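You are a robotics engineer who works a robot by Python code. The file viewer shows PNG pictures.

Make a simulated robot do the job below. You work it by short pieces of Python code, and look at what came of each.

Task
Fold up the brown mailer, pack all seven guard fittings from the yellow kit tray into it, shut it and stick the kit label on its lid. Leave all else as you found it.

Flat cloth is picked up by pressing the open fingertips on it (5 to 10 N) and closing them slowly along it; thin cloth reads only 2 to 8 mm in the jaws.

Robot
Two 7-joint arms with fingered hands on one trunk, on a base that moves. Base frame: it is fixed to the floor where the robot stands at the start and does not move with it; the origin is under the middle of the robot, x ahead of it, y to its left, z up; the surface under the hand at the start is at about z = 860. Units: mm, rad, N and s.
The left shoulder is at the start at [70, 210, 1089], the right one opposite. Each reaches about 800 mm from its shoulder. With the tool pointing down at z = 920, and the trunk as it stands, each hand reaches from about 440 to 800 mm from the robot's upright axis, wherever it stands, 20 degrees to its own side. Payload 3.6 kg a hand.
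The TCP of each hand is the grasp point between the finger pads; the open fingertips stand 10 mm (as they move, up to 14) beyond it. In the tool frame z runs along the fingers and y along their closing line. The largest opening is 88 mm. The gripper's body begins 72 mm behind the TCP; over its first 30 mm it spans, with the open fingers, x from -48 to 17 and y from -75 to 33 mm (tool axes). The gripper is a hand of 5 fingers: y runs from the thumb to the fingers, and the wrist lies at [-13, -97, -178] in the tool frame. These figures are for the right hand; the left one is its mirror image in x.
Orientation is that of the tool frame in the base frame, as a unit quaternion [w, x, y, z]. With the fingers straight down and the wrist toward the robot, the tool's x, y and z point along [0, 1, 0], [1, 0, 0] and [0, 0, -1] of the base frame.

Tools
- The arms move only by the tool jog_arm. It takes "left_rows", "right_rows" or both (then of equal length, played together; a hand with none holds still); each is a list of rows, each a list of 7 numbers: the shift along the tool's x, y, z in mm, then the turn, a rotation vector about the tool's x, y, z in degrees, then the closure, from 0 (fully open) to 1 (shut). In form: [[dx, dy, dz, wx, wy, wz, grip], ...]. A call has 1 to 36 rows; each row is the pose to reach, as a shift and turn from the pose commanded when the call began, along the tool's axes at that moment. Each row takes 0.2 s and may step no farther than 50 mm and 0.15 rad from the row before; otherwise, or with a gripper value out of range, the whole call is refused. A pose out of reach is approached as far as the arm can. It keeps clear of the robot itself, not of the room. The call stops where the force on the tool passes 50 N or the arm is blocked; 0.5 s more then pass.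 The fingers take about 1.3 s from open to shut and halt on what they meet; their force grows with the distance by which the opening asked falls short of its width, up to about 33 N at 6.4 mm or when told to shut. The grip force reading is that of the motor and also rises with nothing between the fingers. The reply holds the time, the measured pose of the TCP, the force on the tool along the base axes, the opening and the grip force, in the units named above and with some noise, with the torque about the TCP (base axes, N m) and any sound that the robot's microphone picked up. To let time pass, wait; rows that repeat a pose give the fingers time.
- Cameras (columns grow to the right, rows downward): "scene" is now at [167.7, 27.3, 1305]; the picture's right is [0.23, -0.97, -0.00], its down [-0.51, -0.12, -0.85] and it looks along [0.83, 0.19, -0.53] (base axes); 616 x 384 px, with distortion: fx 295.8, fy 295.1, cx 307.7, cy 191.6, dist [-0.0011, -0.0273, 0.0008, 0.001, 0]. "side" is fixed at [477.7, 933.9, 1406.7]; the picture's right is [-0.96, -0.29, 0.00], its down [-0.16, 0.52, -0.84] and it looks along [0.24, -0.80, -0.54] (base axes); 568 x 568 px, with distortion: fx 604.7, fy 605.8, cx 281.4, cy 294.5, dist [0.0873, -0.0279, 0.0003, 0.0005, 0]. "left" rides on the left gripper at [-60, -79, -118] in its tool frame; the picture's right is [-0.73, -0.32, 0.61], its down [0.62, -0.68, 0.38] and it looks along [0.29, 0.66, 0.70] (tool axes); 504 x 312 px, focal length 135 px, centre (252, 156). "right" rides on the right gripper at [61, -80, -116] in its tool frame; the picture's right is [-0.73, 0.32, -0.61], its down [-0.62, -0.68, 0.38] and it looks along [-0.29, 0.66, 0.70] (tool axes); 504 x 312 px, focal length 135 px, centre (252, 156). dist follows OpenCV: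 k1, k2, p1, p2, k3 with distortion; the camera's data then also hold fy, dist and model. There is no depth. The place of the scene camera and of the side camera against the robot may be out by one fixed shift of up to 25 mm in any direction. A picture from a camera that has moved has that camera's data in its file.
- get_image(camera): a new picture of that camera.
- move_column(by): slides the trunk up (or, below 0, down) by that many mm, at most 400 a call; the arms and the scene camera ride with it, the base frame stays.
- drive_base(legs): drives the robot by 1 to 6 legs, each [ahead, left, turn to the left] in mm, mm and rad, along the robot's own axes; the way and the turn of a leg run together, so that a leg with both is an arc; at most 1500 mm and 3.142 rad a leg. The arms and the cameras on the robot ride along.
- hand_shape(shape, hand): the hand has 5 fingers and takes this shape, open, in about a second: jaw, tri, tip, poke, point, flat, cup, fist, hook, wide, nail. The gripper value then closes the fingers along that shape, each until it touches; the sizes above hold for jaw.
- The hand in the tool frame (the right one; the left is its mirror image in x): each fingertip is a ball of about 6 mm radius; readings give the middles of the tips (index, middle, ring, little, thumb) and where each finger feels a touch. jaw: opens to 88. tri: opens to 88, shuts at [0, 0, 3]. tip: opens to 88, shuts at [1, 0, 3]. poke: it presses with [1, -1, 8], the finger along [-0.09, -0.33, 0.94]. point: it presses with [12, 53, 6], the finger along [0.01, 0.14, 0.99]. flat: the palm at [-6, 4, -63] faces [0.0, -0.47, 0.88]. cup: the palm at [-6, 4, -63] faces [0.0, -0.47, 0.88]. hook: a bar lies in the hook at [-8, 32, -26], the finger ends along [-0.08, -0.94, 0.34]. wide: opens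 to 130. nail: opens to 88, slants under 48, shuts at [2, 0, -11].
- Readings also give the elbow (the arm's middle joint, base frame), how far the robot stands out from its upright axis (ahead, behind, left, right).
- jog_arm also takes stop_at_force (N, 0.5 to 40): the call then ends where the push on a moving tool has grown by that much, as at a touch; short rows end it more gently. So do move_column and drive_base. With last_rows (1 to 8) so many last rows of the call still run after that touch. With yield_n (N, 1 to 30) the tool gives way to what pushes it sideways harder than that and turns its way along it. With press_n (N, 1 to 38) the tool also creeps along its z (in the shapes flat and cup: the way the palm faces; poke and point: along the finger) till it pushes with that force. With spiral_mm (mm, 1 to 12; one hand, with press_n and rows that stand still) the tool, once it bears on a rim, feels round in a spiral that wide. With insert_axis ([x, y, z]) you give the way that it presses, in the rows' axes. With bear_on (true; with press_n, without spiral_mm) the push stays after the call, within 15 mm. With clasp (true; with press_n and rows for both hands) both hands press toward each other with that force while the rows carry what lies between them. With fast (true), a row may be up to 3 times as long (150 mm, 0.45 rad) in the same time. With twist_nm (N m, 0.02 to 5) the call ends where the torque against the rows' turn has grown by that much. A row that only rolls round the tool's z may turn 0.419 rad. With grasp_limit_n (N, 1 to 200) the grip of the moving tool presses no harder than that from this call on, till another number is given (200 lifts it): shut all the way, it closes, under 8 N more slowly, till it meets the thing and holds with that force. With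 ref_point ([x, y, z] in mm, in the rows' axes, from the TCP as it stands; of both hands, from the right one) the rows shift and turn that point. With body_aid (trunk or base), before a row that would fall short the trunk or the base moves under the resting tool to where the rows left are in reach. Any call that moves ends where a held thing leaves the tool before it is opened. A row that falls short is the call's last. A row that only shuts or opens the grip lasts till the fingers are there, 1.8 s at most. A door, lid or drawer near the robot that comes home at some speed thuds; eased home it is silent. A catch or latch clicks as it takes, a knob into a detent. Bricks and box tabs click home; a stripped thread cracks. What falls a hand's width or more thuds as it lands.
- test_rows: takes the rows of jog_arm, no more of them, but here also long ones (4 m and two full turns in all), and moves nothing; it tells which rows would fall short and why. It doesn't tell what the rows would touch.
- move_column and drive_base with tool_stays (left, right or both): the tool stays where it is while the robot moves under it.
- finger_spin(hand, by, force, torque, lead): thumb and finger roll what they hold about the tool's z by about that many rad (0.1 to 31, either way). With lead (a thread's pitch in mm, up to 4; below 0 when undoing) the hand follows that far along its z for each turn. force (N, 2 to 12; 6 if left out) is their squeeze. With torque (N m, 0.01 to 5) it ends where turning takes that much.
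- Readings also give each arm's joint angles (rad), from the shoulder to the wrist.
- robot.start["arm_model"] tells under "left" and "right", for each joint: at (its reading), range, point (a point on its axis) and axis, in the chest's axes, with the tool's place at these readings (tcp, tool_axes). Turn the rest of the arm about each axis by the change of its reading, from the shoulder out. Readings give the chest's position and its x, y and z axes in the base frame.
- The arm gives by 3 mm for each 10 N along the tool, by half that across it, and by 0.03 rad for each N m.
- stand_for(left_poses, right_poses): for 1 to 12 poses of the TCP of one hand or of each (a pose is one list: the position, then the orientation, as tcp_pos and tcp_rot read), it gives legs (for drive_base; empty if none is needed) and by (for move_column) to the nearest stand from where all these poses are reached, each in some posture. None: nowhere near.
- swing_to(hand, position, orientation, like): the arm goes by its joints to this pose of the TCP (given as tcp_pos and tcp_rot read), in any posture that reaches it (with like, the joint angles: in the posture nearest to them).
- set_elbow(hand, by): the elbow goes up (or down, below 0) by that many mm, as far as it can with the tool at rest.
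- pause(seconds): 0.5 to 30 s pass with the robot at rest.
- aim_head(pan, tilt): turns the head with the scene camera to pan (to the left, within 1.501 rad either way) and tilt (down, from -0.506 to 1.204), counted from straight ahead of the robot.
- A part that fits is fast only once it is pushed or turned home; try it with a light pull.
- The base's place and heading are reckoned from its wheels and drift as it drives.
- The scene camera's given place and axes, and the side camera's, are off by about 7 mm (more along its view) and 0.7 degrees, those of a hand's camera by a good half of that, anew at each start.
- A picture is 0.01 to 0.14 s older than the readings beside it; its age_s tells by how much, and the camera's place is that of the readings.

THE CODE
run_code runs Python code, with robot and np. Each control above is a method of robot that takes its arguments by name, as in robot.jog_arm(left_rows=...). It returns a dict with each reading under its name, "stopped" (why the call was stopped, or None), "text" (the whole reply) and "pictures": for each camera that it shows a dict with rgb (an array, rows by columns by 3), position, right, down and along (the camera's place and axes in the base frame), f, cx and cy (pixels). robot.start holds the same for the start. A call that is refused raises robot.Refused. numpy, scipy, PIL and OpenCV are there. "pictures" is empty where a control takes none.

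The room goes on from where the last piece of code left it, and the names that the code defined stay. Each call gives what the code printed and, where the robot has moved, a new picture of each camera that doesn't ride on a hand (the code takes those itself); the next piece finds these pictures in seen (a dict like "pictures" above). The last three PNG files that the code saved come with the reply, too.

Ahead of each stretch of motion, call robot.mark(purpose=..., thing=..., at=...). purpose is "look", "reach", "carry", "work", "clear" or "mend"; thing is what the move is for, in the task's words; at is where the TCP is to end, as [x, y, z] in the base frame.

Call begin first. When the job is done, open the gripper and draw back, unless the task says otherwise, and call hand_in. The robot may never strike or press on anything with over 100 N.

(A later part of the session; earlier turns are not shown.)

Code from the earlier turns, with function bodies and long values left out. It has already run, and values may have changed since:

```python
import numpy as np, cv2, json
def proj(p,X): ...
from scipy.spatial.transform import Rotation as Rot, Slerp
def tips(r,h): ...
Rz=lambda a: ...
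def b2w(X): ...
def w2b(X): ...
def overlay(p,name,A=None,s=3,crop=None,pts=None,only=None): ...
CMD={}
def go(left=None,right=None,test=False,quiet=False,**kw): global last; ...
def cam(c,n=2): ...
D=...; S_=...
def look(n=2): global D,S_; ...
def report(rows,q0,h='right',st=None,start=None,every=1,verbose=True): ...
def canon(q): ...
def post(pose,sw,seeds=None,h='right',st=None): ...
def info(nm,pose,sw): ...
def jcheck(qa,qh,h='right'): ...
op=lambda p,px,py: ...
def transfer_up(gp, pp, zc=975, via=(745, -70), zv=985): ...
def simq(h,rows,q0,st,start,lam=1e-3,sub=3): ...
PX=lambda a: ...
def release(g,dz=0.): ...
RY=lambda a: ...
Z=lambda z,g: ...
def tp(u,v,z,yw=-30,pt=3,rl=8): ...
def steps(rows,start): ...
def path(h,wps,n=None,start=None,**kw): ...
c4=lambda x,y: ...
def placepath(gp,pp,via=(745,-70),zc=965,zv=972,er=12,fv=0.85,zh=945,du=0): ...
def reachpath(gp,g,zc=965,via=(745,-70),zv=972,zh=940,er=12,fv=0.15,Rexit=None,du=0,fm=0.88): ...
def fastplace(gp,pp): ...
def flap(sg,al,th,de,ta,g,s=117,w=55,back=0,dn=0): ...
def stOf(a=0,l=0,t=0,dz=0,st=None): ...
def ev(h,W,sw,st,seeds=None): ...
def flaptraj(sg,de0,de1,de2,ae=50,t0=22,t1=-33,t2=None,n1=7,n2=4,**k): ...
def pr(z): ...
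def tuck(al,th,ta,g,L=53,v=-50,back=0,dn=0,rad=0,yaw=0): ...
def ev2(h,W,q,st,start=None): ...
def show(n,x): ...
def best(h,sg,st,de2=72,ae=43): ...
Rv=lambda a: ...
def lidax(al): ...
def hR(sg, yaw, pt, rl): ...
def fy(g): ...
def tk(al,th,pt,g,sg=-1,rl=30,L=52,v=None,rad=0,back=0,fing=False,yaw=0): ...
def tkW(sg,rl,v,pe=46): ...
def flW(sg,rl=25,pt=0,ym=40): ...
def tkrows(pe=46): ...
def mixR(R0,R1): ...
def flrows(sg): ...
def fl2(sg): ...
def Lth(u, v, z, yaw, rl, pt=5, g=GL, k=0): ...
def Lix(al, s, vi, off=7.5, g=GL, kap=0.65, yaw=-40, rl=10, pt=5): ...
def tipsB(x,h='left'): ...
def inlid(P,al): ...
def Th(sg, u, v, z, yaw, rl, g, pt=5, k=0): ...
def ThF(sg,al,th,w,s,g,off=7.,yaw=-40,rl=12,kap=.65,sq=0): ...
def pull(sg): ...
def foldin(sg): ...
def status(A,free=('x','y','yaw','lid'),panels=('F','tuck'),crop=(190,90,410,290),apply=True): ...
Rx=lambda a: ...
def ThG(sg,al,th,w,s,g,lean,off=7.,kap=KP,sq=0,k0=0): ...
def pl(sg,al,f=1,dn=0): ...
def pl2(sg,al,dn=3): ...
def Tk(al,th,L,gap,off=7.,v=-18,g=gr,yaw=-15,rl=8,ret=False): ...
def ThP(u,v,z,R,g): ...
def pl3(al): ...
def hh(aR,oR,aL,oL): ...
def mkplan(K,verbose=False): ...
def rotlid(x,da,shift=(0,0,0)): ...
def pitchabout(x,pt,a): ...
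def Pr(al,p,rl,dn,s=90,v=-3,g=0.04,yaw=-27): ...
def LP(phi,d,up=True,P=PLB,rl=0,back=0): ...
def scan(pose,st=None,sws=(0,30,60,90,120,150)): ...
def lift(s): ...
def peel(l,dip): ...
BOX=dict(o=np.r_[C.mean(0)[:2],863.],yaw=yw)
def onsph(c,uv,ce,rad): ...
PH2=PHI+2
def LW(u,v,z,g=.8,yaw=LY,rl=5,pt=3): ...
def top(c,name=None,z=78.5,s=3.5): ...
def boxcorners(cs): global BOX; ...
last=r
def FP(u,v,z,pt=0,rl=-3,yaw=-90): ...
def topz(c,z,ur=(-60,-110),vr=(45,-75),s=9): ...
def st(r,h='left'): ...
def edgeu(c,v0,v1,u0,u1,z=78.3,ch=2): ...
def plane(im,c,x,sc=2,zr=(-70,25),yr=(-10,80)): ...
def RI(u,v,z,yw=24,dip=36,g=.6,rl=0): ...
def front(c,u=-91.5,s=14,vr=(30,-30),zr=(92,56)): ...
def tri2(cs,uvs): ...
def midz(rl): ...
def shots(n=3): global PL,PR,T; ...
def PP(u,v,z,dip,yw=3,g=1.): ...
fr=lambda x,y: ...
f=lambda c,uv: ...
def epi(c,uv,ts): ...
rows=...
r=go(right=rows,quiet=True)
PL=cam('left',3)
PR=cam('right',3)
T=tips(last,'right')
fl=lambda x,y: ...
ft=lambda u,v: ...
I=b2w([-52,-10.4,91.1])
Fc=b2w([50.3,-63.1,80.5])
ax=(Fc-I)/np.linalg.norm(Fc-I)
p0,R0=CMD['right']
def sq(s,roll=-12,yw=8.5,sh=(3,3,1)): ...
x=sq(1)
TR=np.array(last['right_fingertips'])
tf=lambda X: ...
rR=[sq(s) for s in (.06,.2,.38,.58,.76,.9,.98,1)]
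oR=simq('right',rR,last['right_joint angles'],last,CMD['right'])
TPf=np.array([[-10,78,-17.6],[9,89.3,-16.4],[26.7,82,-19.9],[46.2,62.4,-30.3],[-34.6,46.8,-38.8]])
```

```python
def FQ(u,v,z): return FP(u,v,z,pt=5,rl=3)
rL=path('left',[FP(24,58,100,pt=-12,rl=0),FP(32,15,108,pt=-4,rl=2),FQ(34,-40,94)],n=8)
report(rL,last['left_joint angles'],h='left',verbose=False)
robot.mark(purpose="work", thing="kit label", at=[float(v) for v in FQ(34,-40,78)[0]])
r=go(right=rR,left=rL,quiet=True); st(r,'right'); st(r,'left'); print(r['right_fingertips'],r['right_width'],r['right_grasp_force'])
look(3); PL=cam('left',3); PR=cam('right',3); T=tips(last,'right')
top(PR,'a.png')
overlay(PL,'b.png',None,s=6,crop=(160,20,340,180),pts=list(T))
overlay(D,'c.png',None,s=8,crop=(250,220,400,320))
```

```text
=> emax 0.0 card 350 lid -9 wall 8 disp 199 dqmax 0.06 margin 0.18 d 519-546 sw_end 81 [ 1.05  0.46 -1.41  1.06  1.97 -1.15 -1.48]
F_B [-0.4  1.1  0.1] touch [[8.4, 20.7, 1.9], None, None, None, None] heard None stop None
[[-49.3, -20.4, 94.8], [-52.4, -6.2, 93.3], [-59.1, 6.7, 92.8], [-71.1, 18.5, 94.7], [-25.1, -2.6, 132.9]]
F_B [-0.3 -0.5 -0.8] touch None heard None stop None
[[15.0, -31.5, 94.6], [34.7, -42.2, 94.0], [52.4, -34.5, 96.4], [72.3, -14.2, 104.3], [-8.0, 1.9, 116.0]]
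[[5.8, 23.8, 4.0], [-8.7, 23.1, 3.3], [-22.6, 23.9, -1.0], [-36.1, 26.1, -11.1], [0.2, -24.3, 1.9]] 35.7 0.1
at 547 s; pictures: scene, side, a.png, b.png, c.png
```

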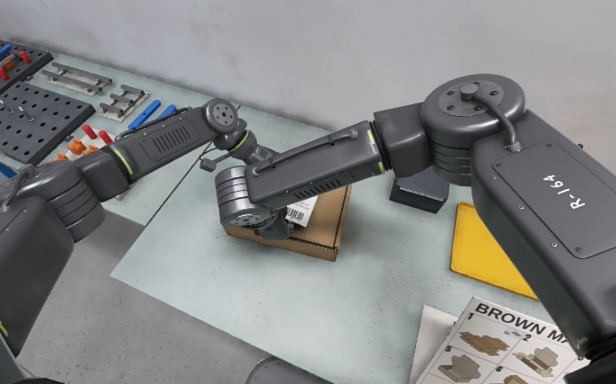

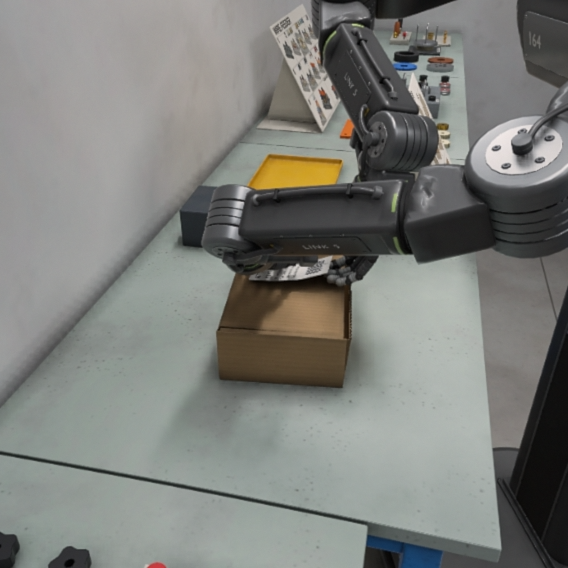

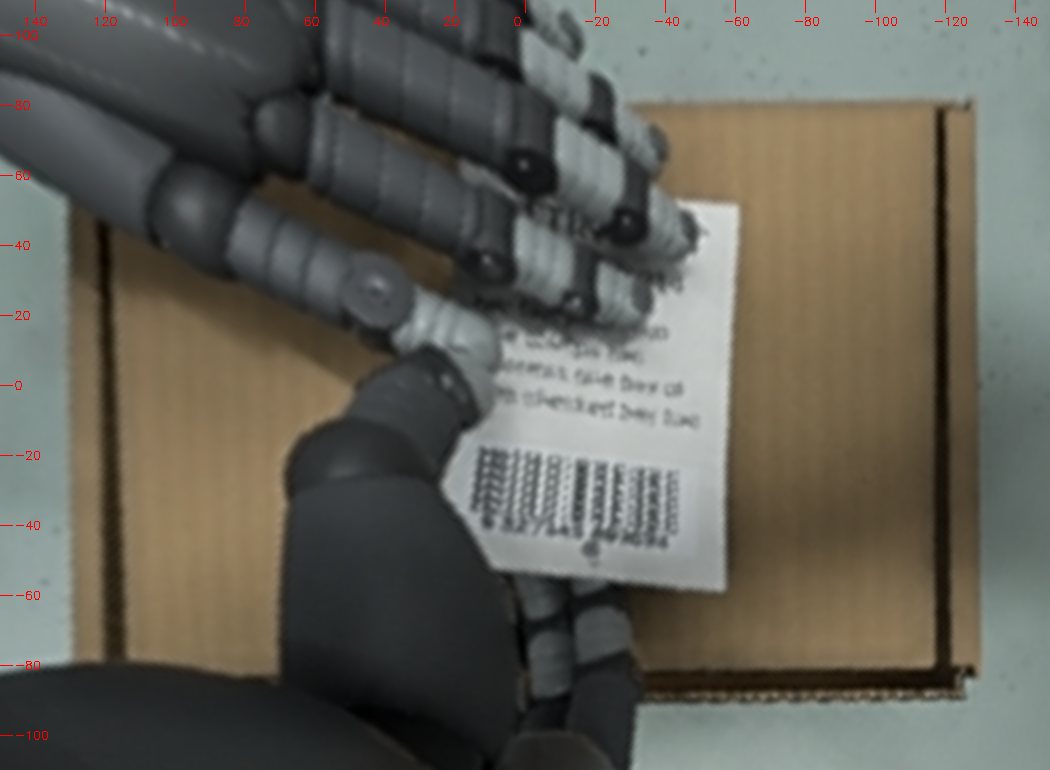

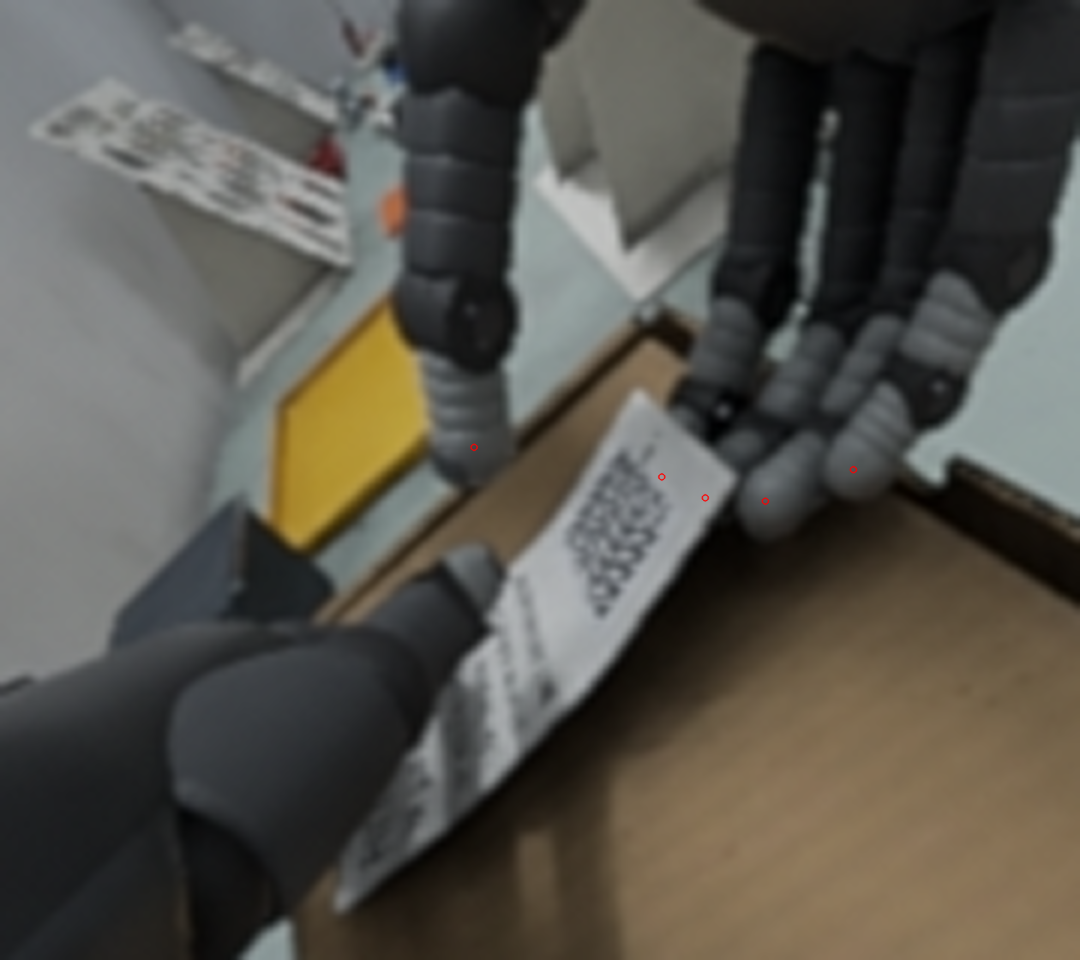

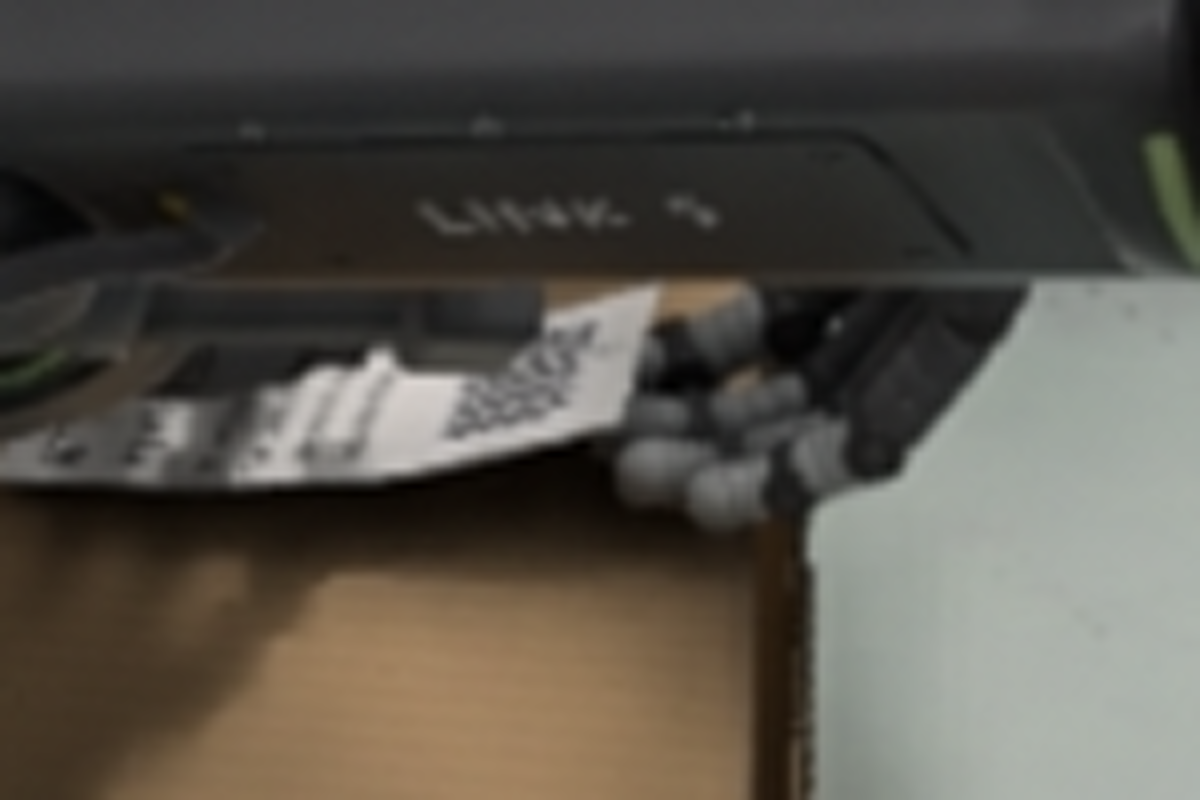

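```python
rows=[FQ(u,-44,z) for u,z in ((31.5,90),(29.5,86),(29,83),(29,81),(29,79.5),(29,78.2),(29,77),(29,76),(29,75))]
r=go(left=rows,quiet=True,stop_at_force=14); st(r,'left'); st(r,'right'); print(r['left_fingertips'])
print('cmd',w2b(CMD['left'][0]+CMD['left'][1]@[9.,85.8,-13.9]).round(1))
look(3); PL=cam('left',3); PR=cam('right',3); T=tips(last,'right')
top(PR,'a.png')
overlay(PL,'b.png',None,s=6,crop=(160,20,340,180),pts=list(T))
overlay(D,'c.png',None,s=8,crop=(230,220,380,320))
```

```text
F_B [-0.5  1.6  5. ] touch [None, [8.5, 90.7, -15.2], [28.2, 82.6, -17.3], None, None] heard None stop None
[[9.4, -37.7, 85.3], [28.1, -47.6, 81.5], [45.9, -39.4, 81.8], [65.9, -18.2, 88.7], [-14.5, -1.9, 100.0]]
F_B [ 0.2 -0.6  0.5] touch [[7.1, 19.2, 1.6], None, None, None, None] heard None stop None
[[-49.7, -19.5, 96.0], [-52.5, -6.2, 93.2], [-59.2, 6.7, 92.7], [-71.2, 18.5, 94.6], [-25.2, -2.6, 132.8]]
[[-10.0, 81.3, -22.4], [8.9, 90.9, -18.7], [26.6, 82.8, -20.6], [46.2, 62.4, -30.3], [-34.6, 46.8, -38.8]]
cmd [ 29. -44.  75.]
at 550 s; pictures: scene, side, a.png, b.png, c.png
```

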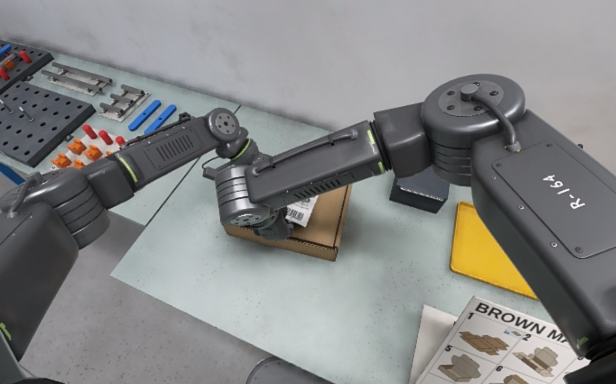

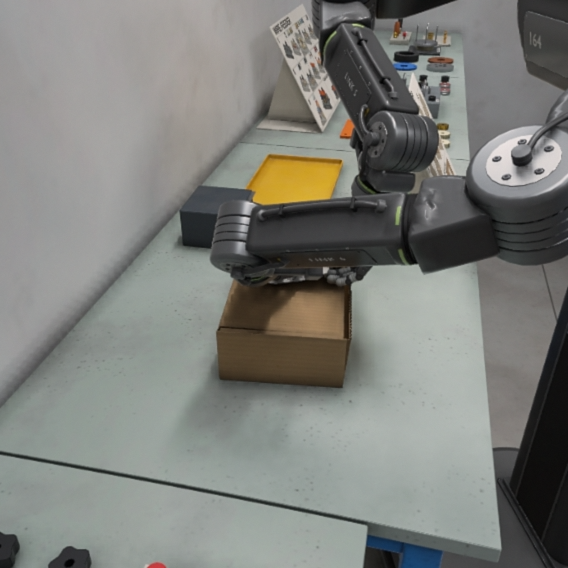

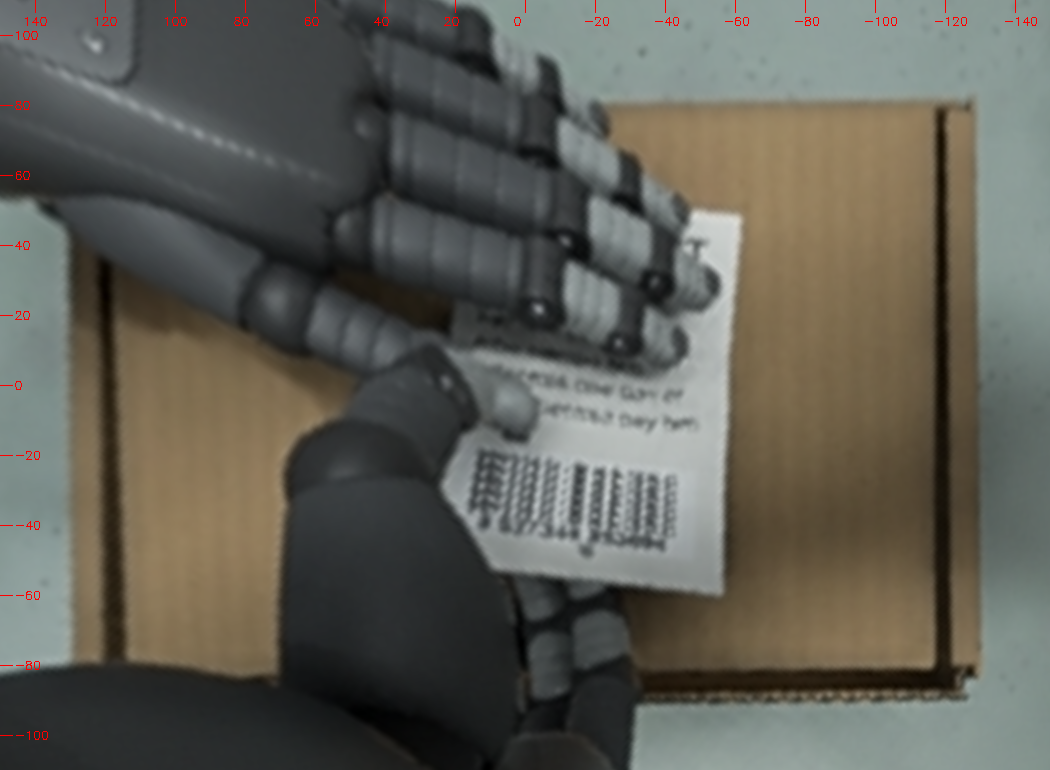

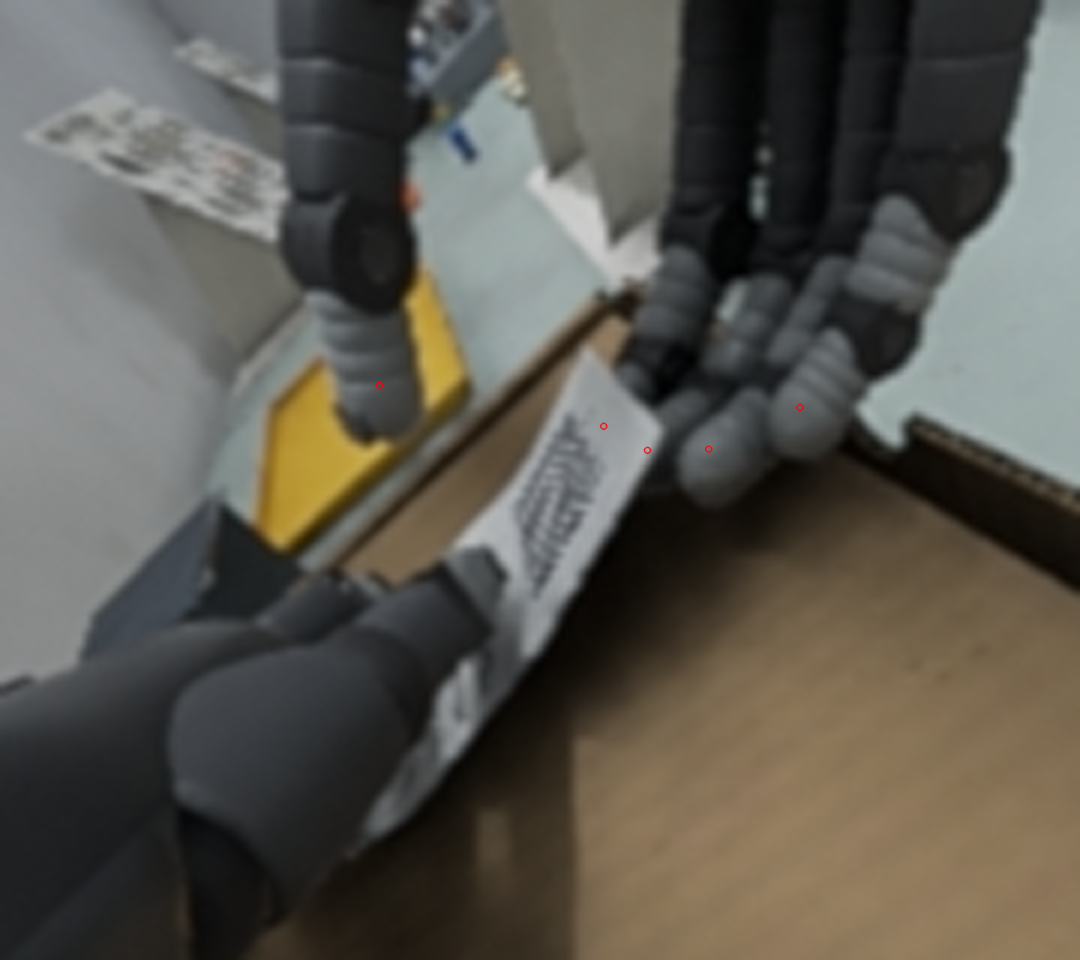

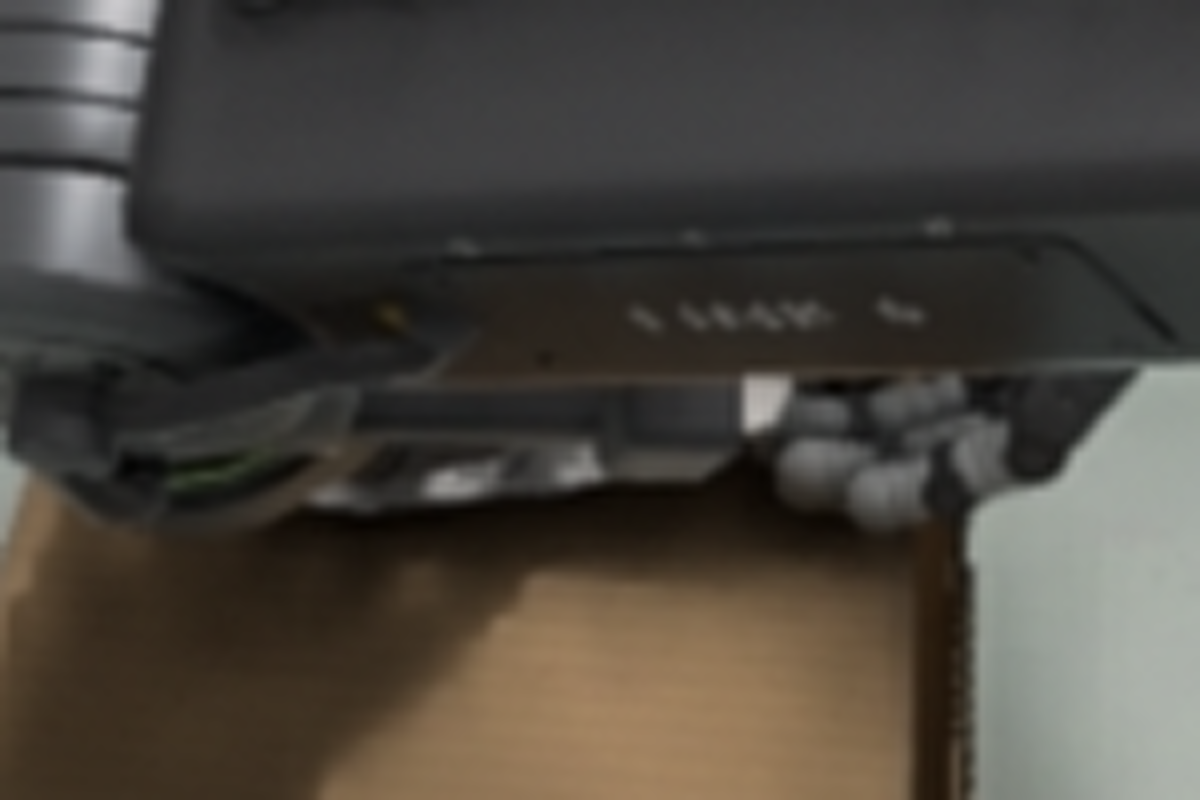

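```python
p0,R0=CMD['right']; I=b2w([-49.7,-19.5,96]); au=Rz(BOX['yaw'])@[1,0,0]
def low(s):
    A=Rot.from_rotvec(au*np.radians(-3*s)).as_matrix(); return (I+A@(p0-I)+Rz(BOX['yaw'])@[-1*s,0,-3*s],A@R0,.6)
rL=[FQ(u,v,z) for u,v,z in ((29,-43,72.5),(29,-39,71),(29,-32,71),(29.5,-24,71),(30,-16,71),(30.5,-8,71),(31,-2,71),(31,0,71))]
rR=[low(s) for s in (.15,.4,.7,.9,1,1,1,1)]
r=go(left=rL,right=rR,quiet=True); st(r,'left'); st(r,'right'); print(r['left_fingertips'],r['right_fingertips'])
look(3); PL=cam('left',3); PR=cam('right',3); T=tips(last,'right')
top(PR,'a.png')
overlay(PL,'b.png',None,s=6,crop=(160,20,340,180),pts=list(T))
overlay(D,'c.png',None,s=8,crop=(230,220,380,320))
```

```text
F_B [-0.7 -4.9 11.2] touch [None, [8.6, 90.3, -15.4], [27.5, 82.4, -16.3], None, None] heard None stop None
[[11.8, 2.9, 84.8], [30.1, -6.6, 80.6], [48.5, 2.4, 81.4], [67.8, 22.7, 88.6], [-12.5, 39.5, 99.2]]
F_B [ 2.   1.9 -1.8] touch [[6.4, 18.7, 4.4], None, None, None, None] heard None stop None
[[-50.2, -20.8, 90.6], [-53.9, -7.0, 87.9], [-60.6, 5.9, 86.8], [-72.7, 17.7, 88.1], [-26.7, -1.2, 127.4]]
[[-9.4, 81.8, -22.0], [9.1, 90.8, -17.7], [27.4, 81.9, -20.2], [46.2, 62.4, -30.3], [-34.6, 46.8, -38.8]] [[5.8, 23.2, 4.2], [-8.7, 23.1, 3.3], [-22.6, 23.9, -1.0], [-36.1, 26.1, -11.1], [0.2, -24.3, 1.9]]
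at 552 s; pictures: scene, side, a.png, b.png, c.png
```

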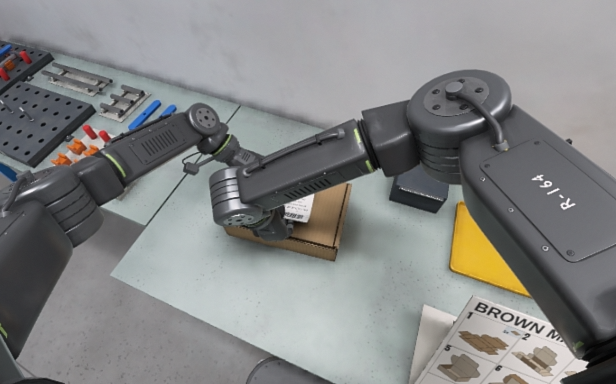

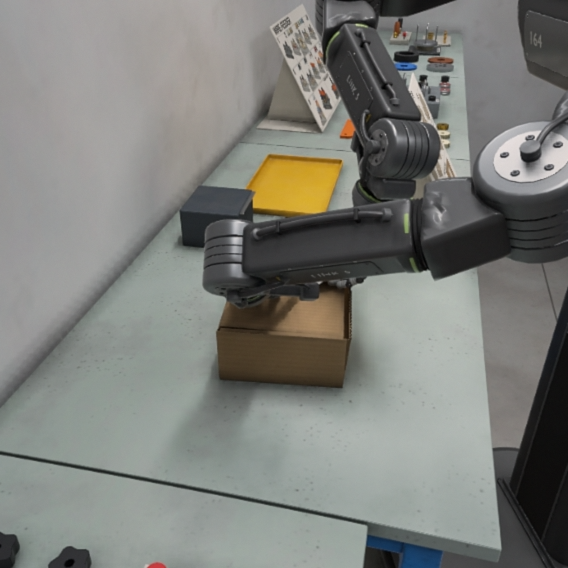

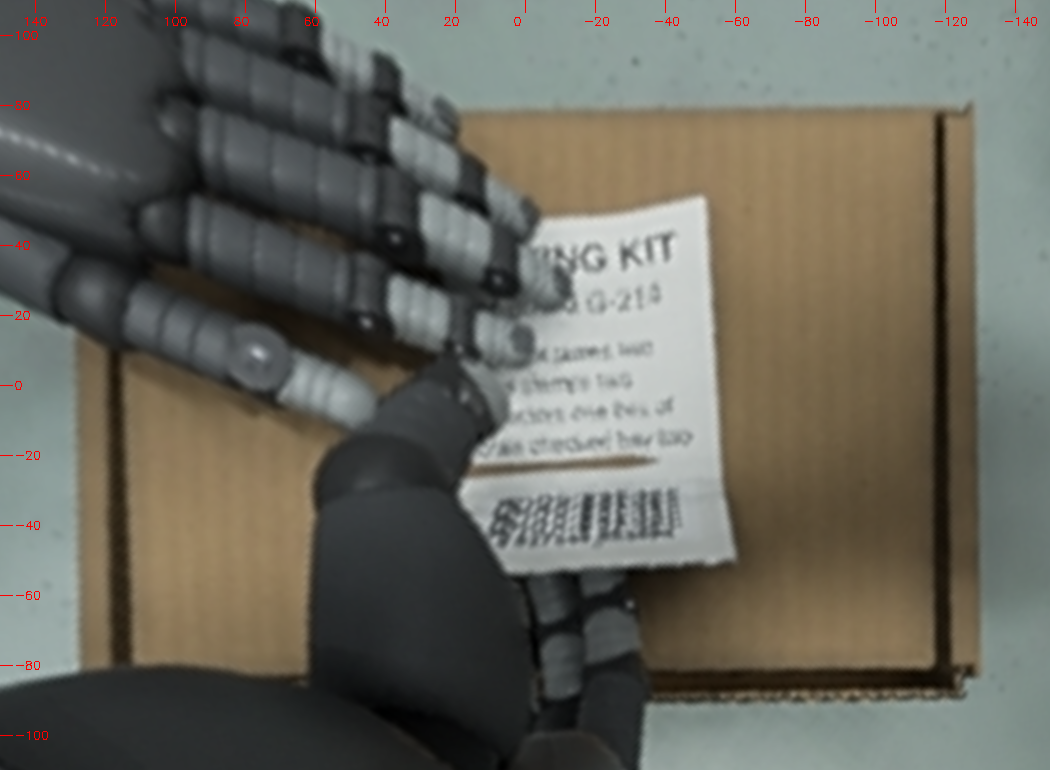

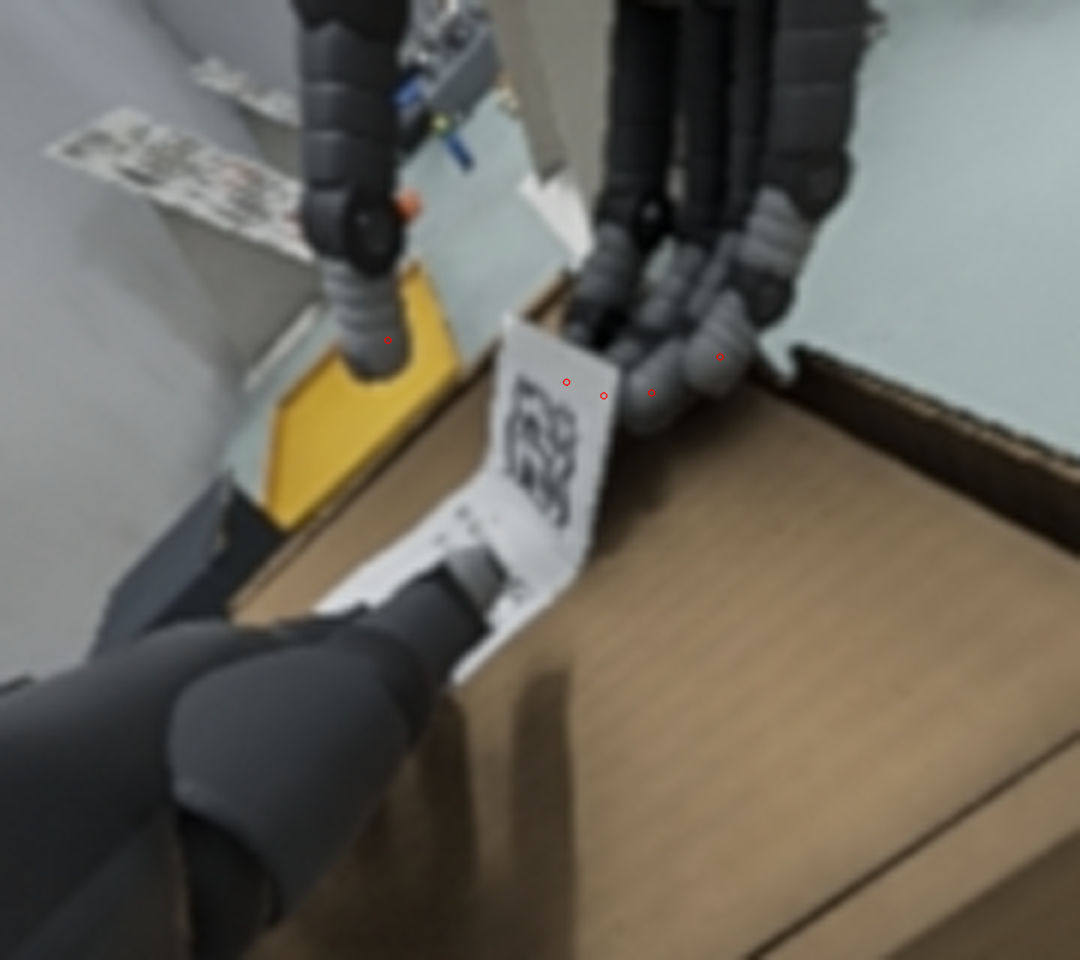

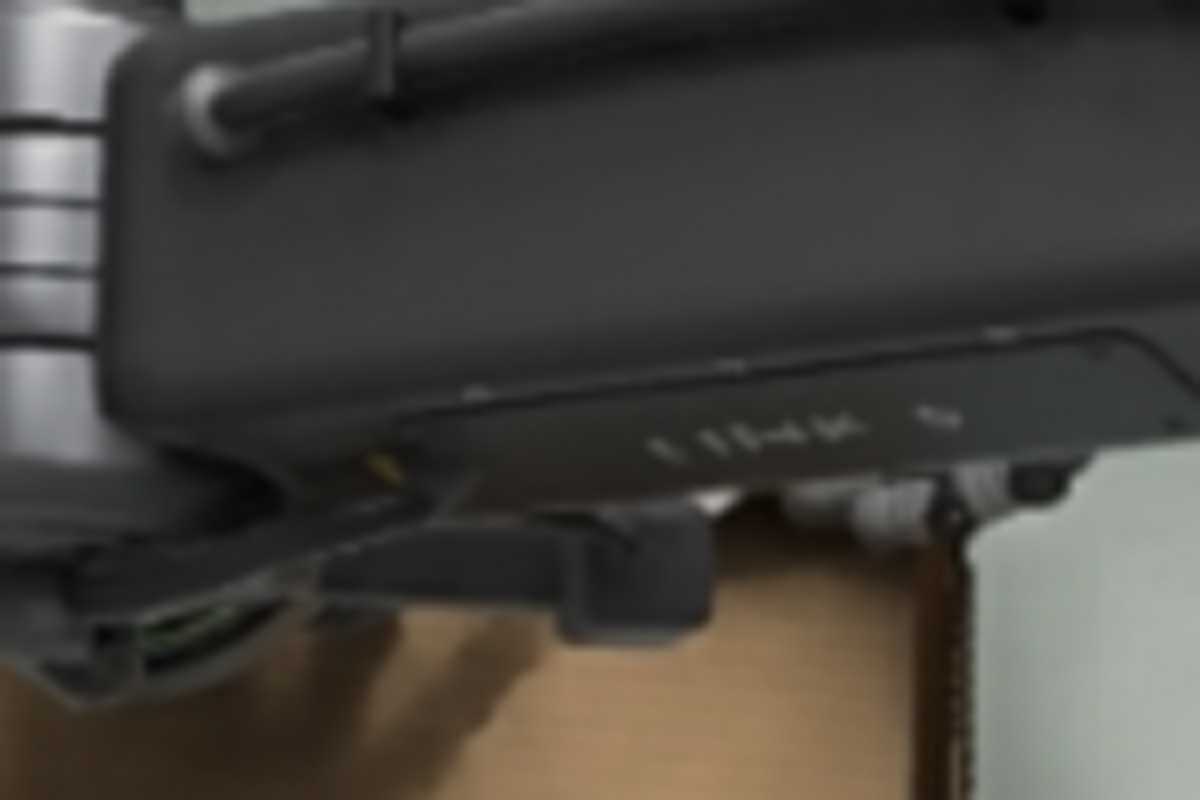

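```python
p0,R0=CMD['right']; Rb=Rz(BOX['yaw'])
rows=[(p0+Rb@[-d,0,0.08*d],R0,.6) for d in (2,5,8,11.5,15,19)]
robot.mark(purpose="clear", thing="kit label", at=[float(v) for v in rows[-1][0]])
r=go(right=rows,quiet=True,stop_at_force=9); st(r,'left'); st(r,'right'); print(r['right_fingertips'])
look(3); PL=cam('left',3); PR=cam('right',3); T=tips(last,'right')
top(PR,'a.png')
overlay(PL,'b.png',None,s=6,crop=(160,20,340,180),pts=list(T))
```

```text
F_B [-0.4 -5.  11.1] touch [None, [9.2, 89.7, -14.1], [27.5, 80.0, -15.5], None, None] heard None stop None
[[10.2, 1.6, 86.3], [29.5, -4.7, 80.7], [47.9, 3.2, 81.3], [67.0, 22.5, 89.5], [-13.3, 39.2, 100.1]]
F_B [ 0.2 -0.  -0.6] touch None heard None stop None
[[-71.7, -20.7, 95.4], [-74.1, -7.5, 92.2], [-80.8, 5.3, 91.0], [-92.8, 17.3, 92.2], [-46.8, -1.7, 131.5]]
[[5.1, 23.2, 2.9], [-8.7, 23.1, 3.3], [-22.6, 23.9, -1.0], [-36.1, 26.1, -11.1], [0.2, -24.3, 1.9]]
at 554 s; pictures: scene, side, a.png, b.png
```

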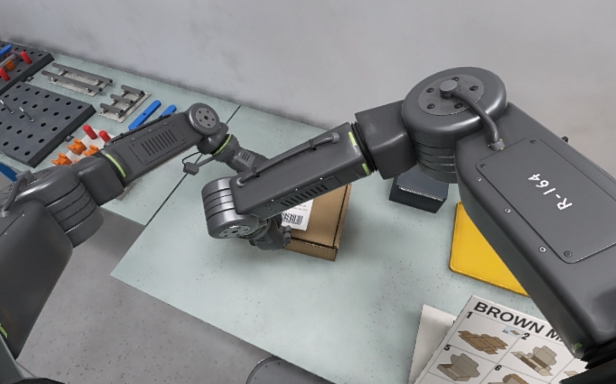

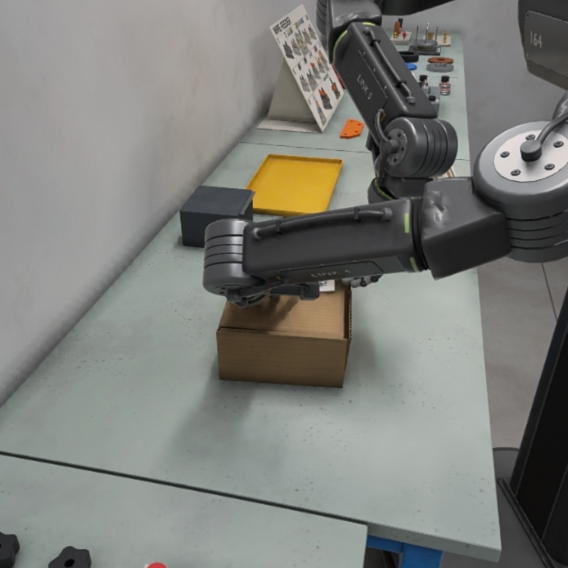

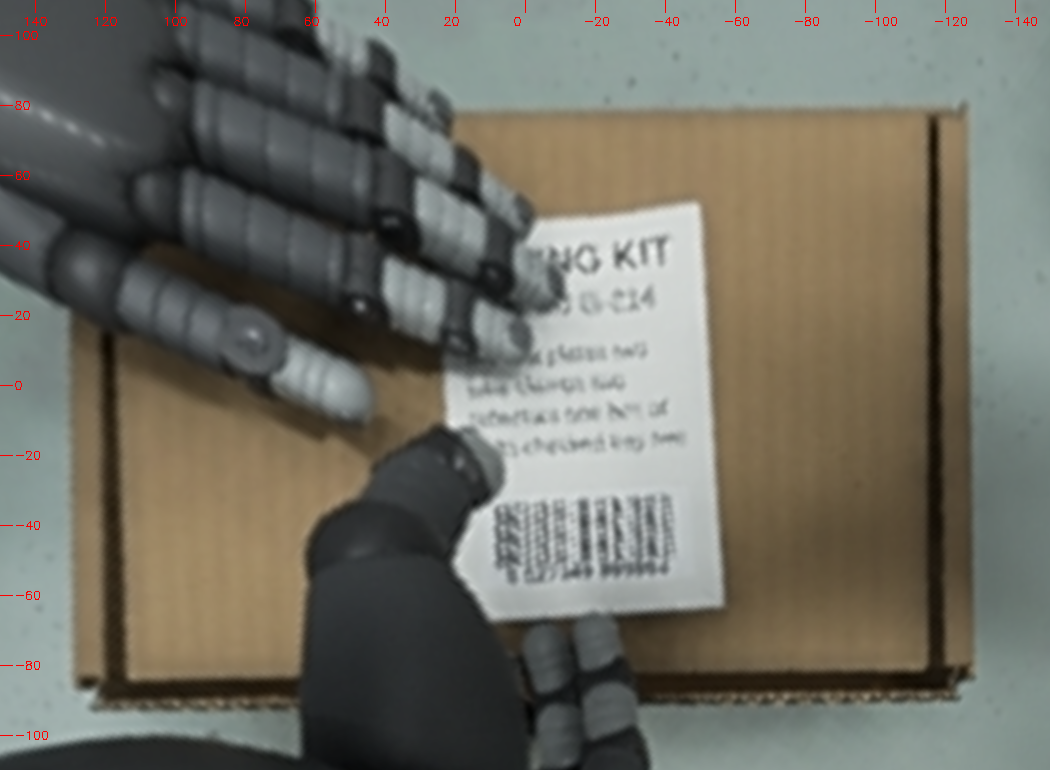

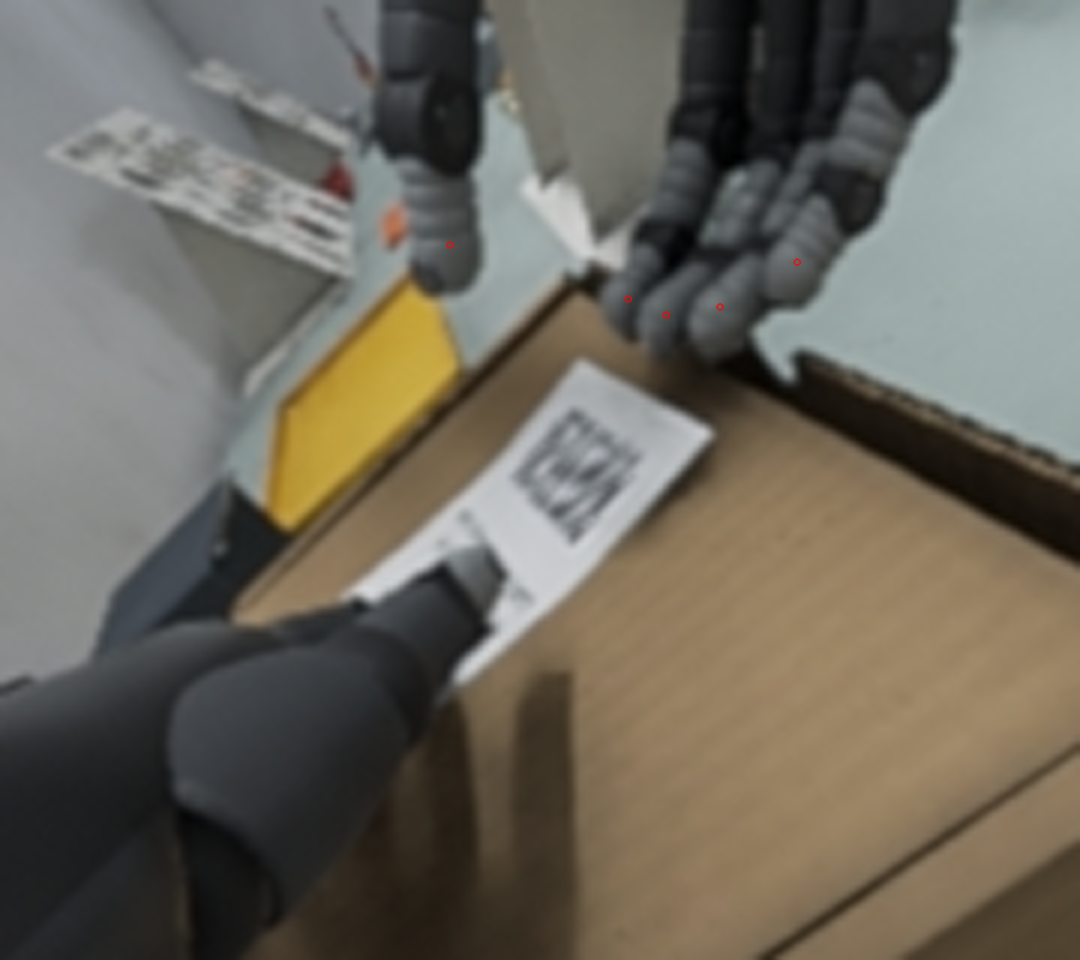

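```python
def FS(u,v,z=71.3,rl=.5): return FP(u,v,z,pt=5,rl=rl)
W=[FS(29,13,71,2),FS(-7,14,71),FS(-45,11,71),FS(-44,-20,71),FS(-42,-49,71),FS(-7,-47,71),FS(33,-44,71.5,2),FS(28,-27,71.5,2),FS(-4,-29,71),FS(-8,-3,71)]
rL=path('left',W,n=27); print(steps(rL,CMD['left']))
report(rL,last['left_joint angles'],h='left',verbose=False)
p0,R0=CMD['right']
WR=[(p0+Rb@[-16,-12,18],R0,.55),RI(-90,-120,150,yw=8,dip=35,g=.3),(*LP(PH2,34,False,np.array([715,-15,1050.])),0.)]
rR=path('right',WR,v=38); print(len(rR)); report(rR,last['right_joint angles'],verbose=False)
rRp=rR+[rR[-1]]*(len(rL)-len(rR))
oR=simq('right',rRp,last['right_joint angles'],last,CMD['right']); oL=simq('left',rL,last['left_joint angles'],last,CMD['left'])
print(hh(rRp,oR,rL,oL))
print([w2b(x[0]+x[1]@[9.,85.8,-13.9]).round().tolist() for x in rL])
print('left cam z',min(w2b(x[0]+x[1]@[-60,-79,-118])[2] for x in rL))
r=go(left=rL,right=rR,test=True)
```

```text
(np.float64(15.119537514492912), 0.011792307233863802)
=> emax 0.0 card 314 lid -8 wall -10 disp 194 dqmax 0.10 margin 0.17 d 484-564 sw_end 93 [ 1.06  0.64 -1.59  1.22  2.11 -0.99 -1.59]
10
=> emax 0.0 card 92 lid 21 wall 17 disp 134 dqmax 0.19 margin 0.03 d 278-448 sw_end 119 [ 1.89  0.74 -2.38  2.36  0.94 -1.08 -1.2 ]
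[(97, 13, 8), (115, 13, 4), (144, 24, 18), (171, 24, 18), (188, 23, 23), (204, 21, 21), (221, 21, 21), (241, 21, 21), (254, 21, 21), (251, 21, 21), (238, 21, 21), (224, 21, 21), (214, 21, 21), (213, 21, 21), (215, 21, 21), (218, 21, 21), (222, 21, 21), (225, 21, 21), (230, 21, 21), (236, 21, 23), (246, 21, 23), (244, 21, 23), (239, 21, 21), (237, 21, 21), (244, 21, 21), (254, 21, 21), (260, 21, 23)]
[[31.0, 5.0, 71.0], [29.0, 13.0, 71.0], [20.0, 14.0, 71.0], [7.0, 14.0, 71.0], [-7.0, 14.0, 71.0], [-21.0, 14.0, 71.0], [-35.0, 14.0, 71.0], [-44.0, 12.0, 71.0], [-45.0, 5.0, 71.0], [-45.0, -8.0, 71.0], [-44.0, -21.0, 71.0], [-44.0, -36.0, 71.0], [-43.0, -48.0, 71.0], [-37.0, -49.0, 71.0], [-25.0, -48.0, 71.0], [-11.0, -47.0, 71.0], [2.0, -47.0, 71.0], [18.0, -47.0, 71.0], [30.0, -46.0, 71.0], [33.0, -41.0, 72.0], [29.0, -28.0, 72.0], [19.0, -27.0, 71.0], [5.0, -29.0, 71.0], [-5.0, -29.0, 71.0], [-8.0, -20.0, 71.0], [-9.0, -9.0, 71.0], [-8.0, -3.0, 71.0]]
left cam z 160.93649260034408
every row is in reach
left fingertips at the last pose, as now bent (base frame): [[641.0, 220.0, 942.0], [661.0, 217.0, 936.0], [677.0, 229.0, 937.0], [692.0, 251.0, 948.0], [611.0, 252.0, 955.0]]
right fingertips at the last pose, as now bent (base frame): [[705.0, -22.0, 1030.0], [700.0, -8.0, 1030.0], [693.0, 4.0, 1031.0], [680.0, 13.0, 1035.0], [728.0, -10.0, 1070.0]]
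at 554 s; pictures: scene, side
```

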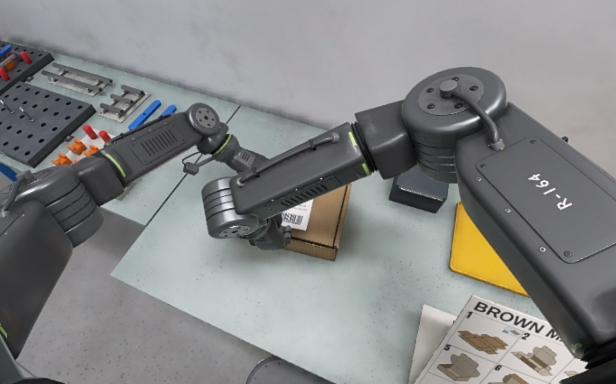

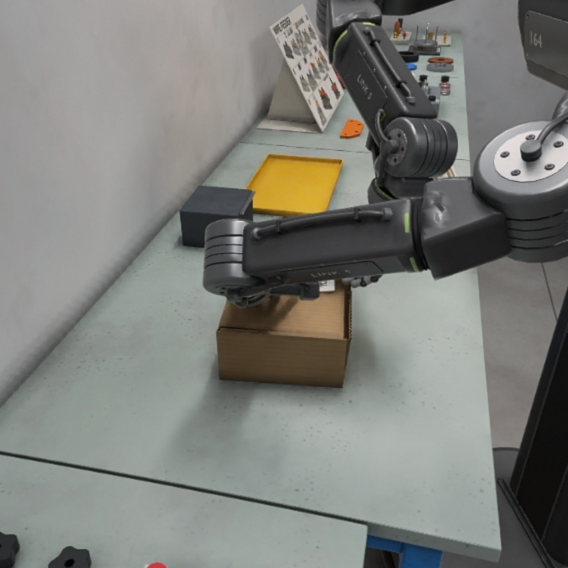

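```python
WR=[(p0+Rb@[-16,-12,18],R0,.55),RI(-90,-120,150,yw=10,dip=35,g=.3),(*LP(PH2+4,35,False,np.array([690,0,1050.])),0.)]
rR=path('right',WR,v=34); report(rR,last['right_joint angles'],verbose=False)
W1=[FS(29,13,71,2),FS(-7,14,71),FS(-45,11,71),FS(-44,-20,71),FS(-42,-49,71)]
rL=path('left',W1,n=14)
robot.mark(purpose="work", thing="kit label", at=[float(v) for v in rL[-1][0]])
r=go(left=rL,right=rR,quiet=True); st(r,'left'); st(r,'right'); print(r['left_fingertips'])
look(3); PL=cam('left',3)
top(S_,'a.png')
overlay(PL,'b.png',None,s=5,crop=(170,20,400,240))
overlay(D,'c.png',None,s=6,crop=(200,220,400,400))
```

```text
=> emax 0.0 card 90 lid 20 wall 16 disp 155 dqmax 0.18 margin 0.03 d 272-449 sw_end 119 [ 1.88  0.67 -2.36  2.4   0.94 -1.09 -1.18]
F_B [-5.3  2.5 11. ] touch [None, [9.1, 89.0, -13.6], None, None, None] heard None stop None
[[-62.9, -42.3, 80.3], [-45.8, -51.6, 77.5], [-24.8, -43.9, 81.0], [-6.4, -24.2, 88.2], [-87.0, -6.9, 95.7]]
F_B [ 0.2  0.4 -0.4] touch None heard None stop None
[[-48.5, -233.6, 144.8], [-51.0, -219.6, 144.0], [-56.1, -206.5, 145.8], [-69.6, -195.5, 156.2], [5.3, -218.7, 227.5]]
[[-10.0, 80.2, -20.1], [7.2, 89.0, -16.6], [28.1, 81.4, -21.0], [46.2, 62.4, -30.3], [-34.6, 46.8, -38.8]]
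at 558 s; pictures: scene, side, a.png, b.png, c.png
```

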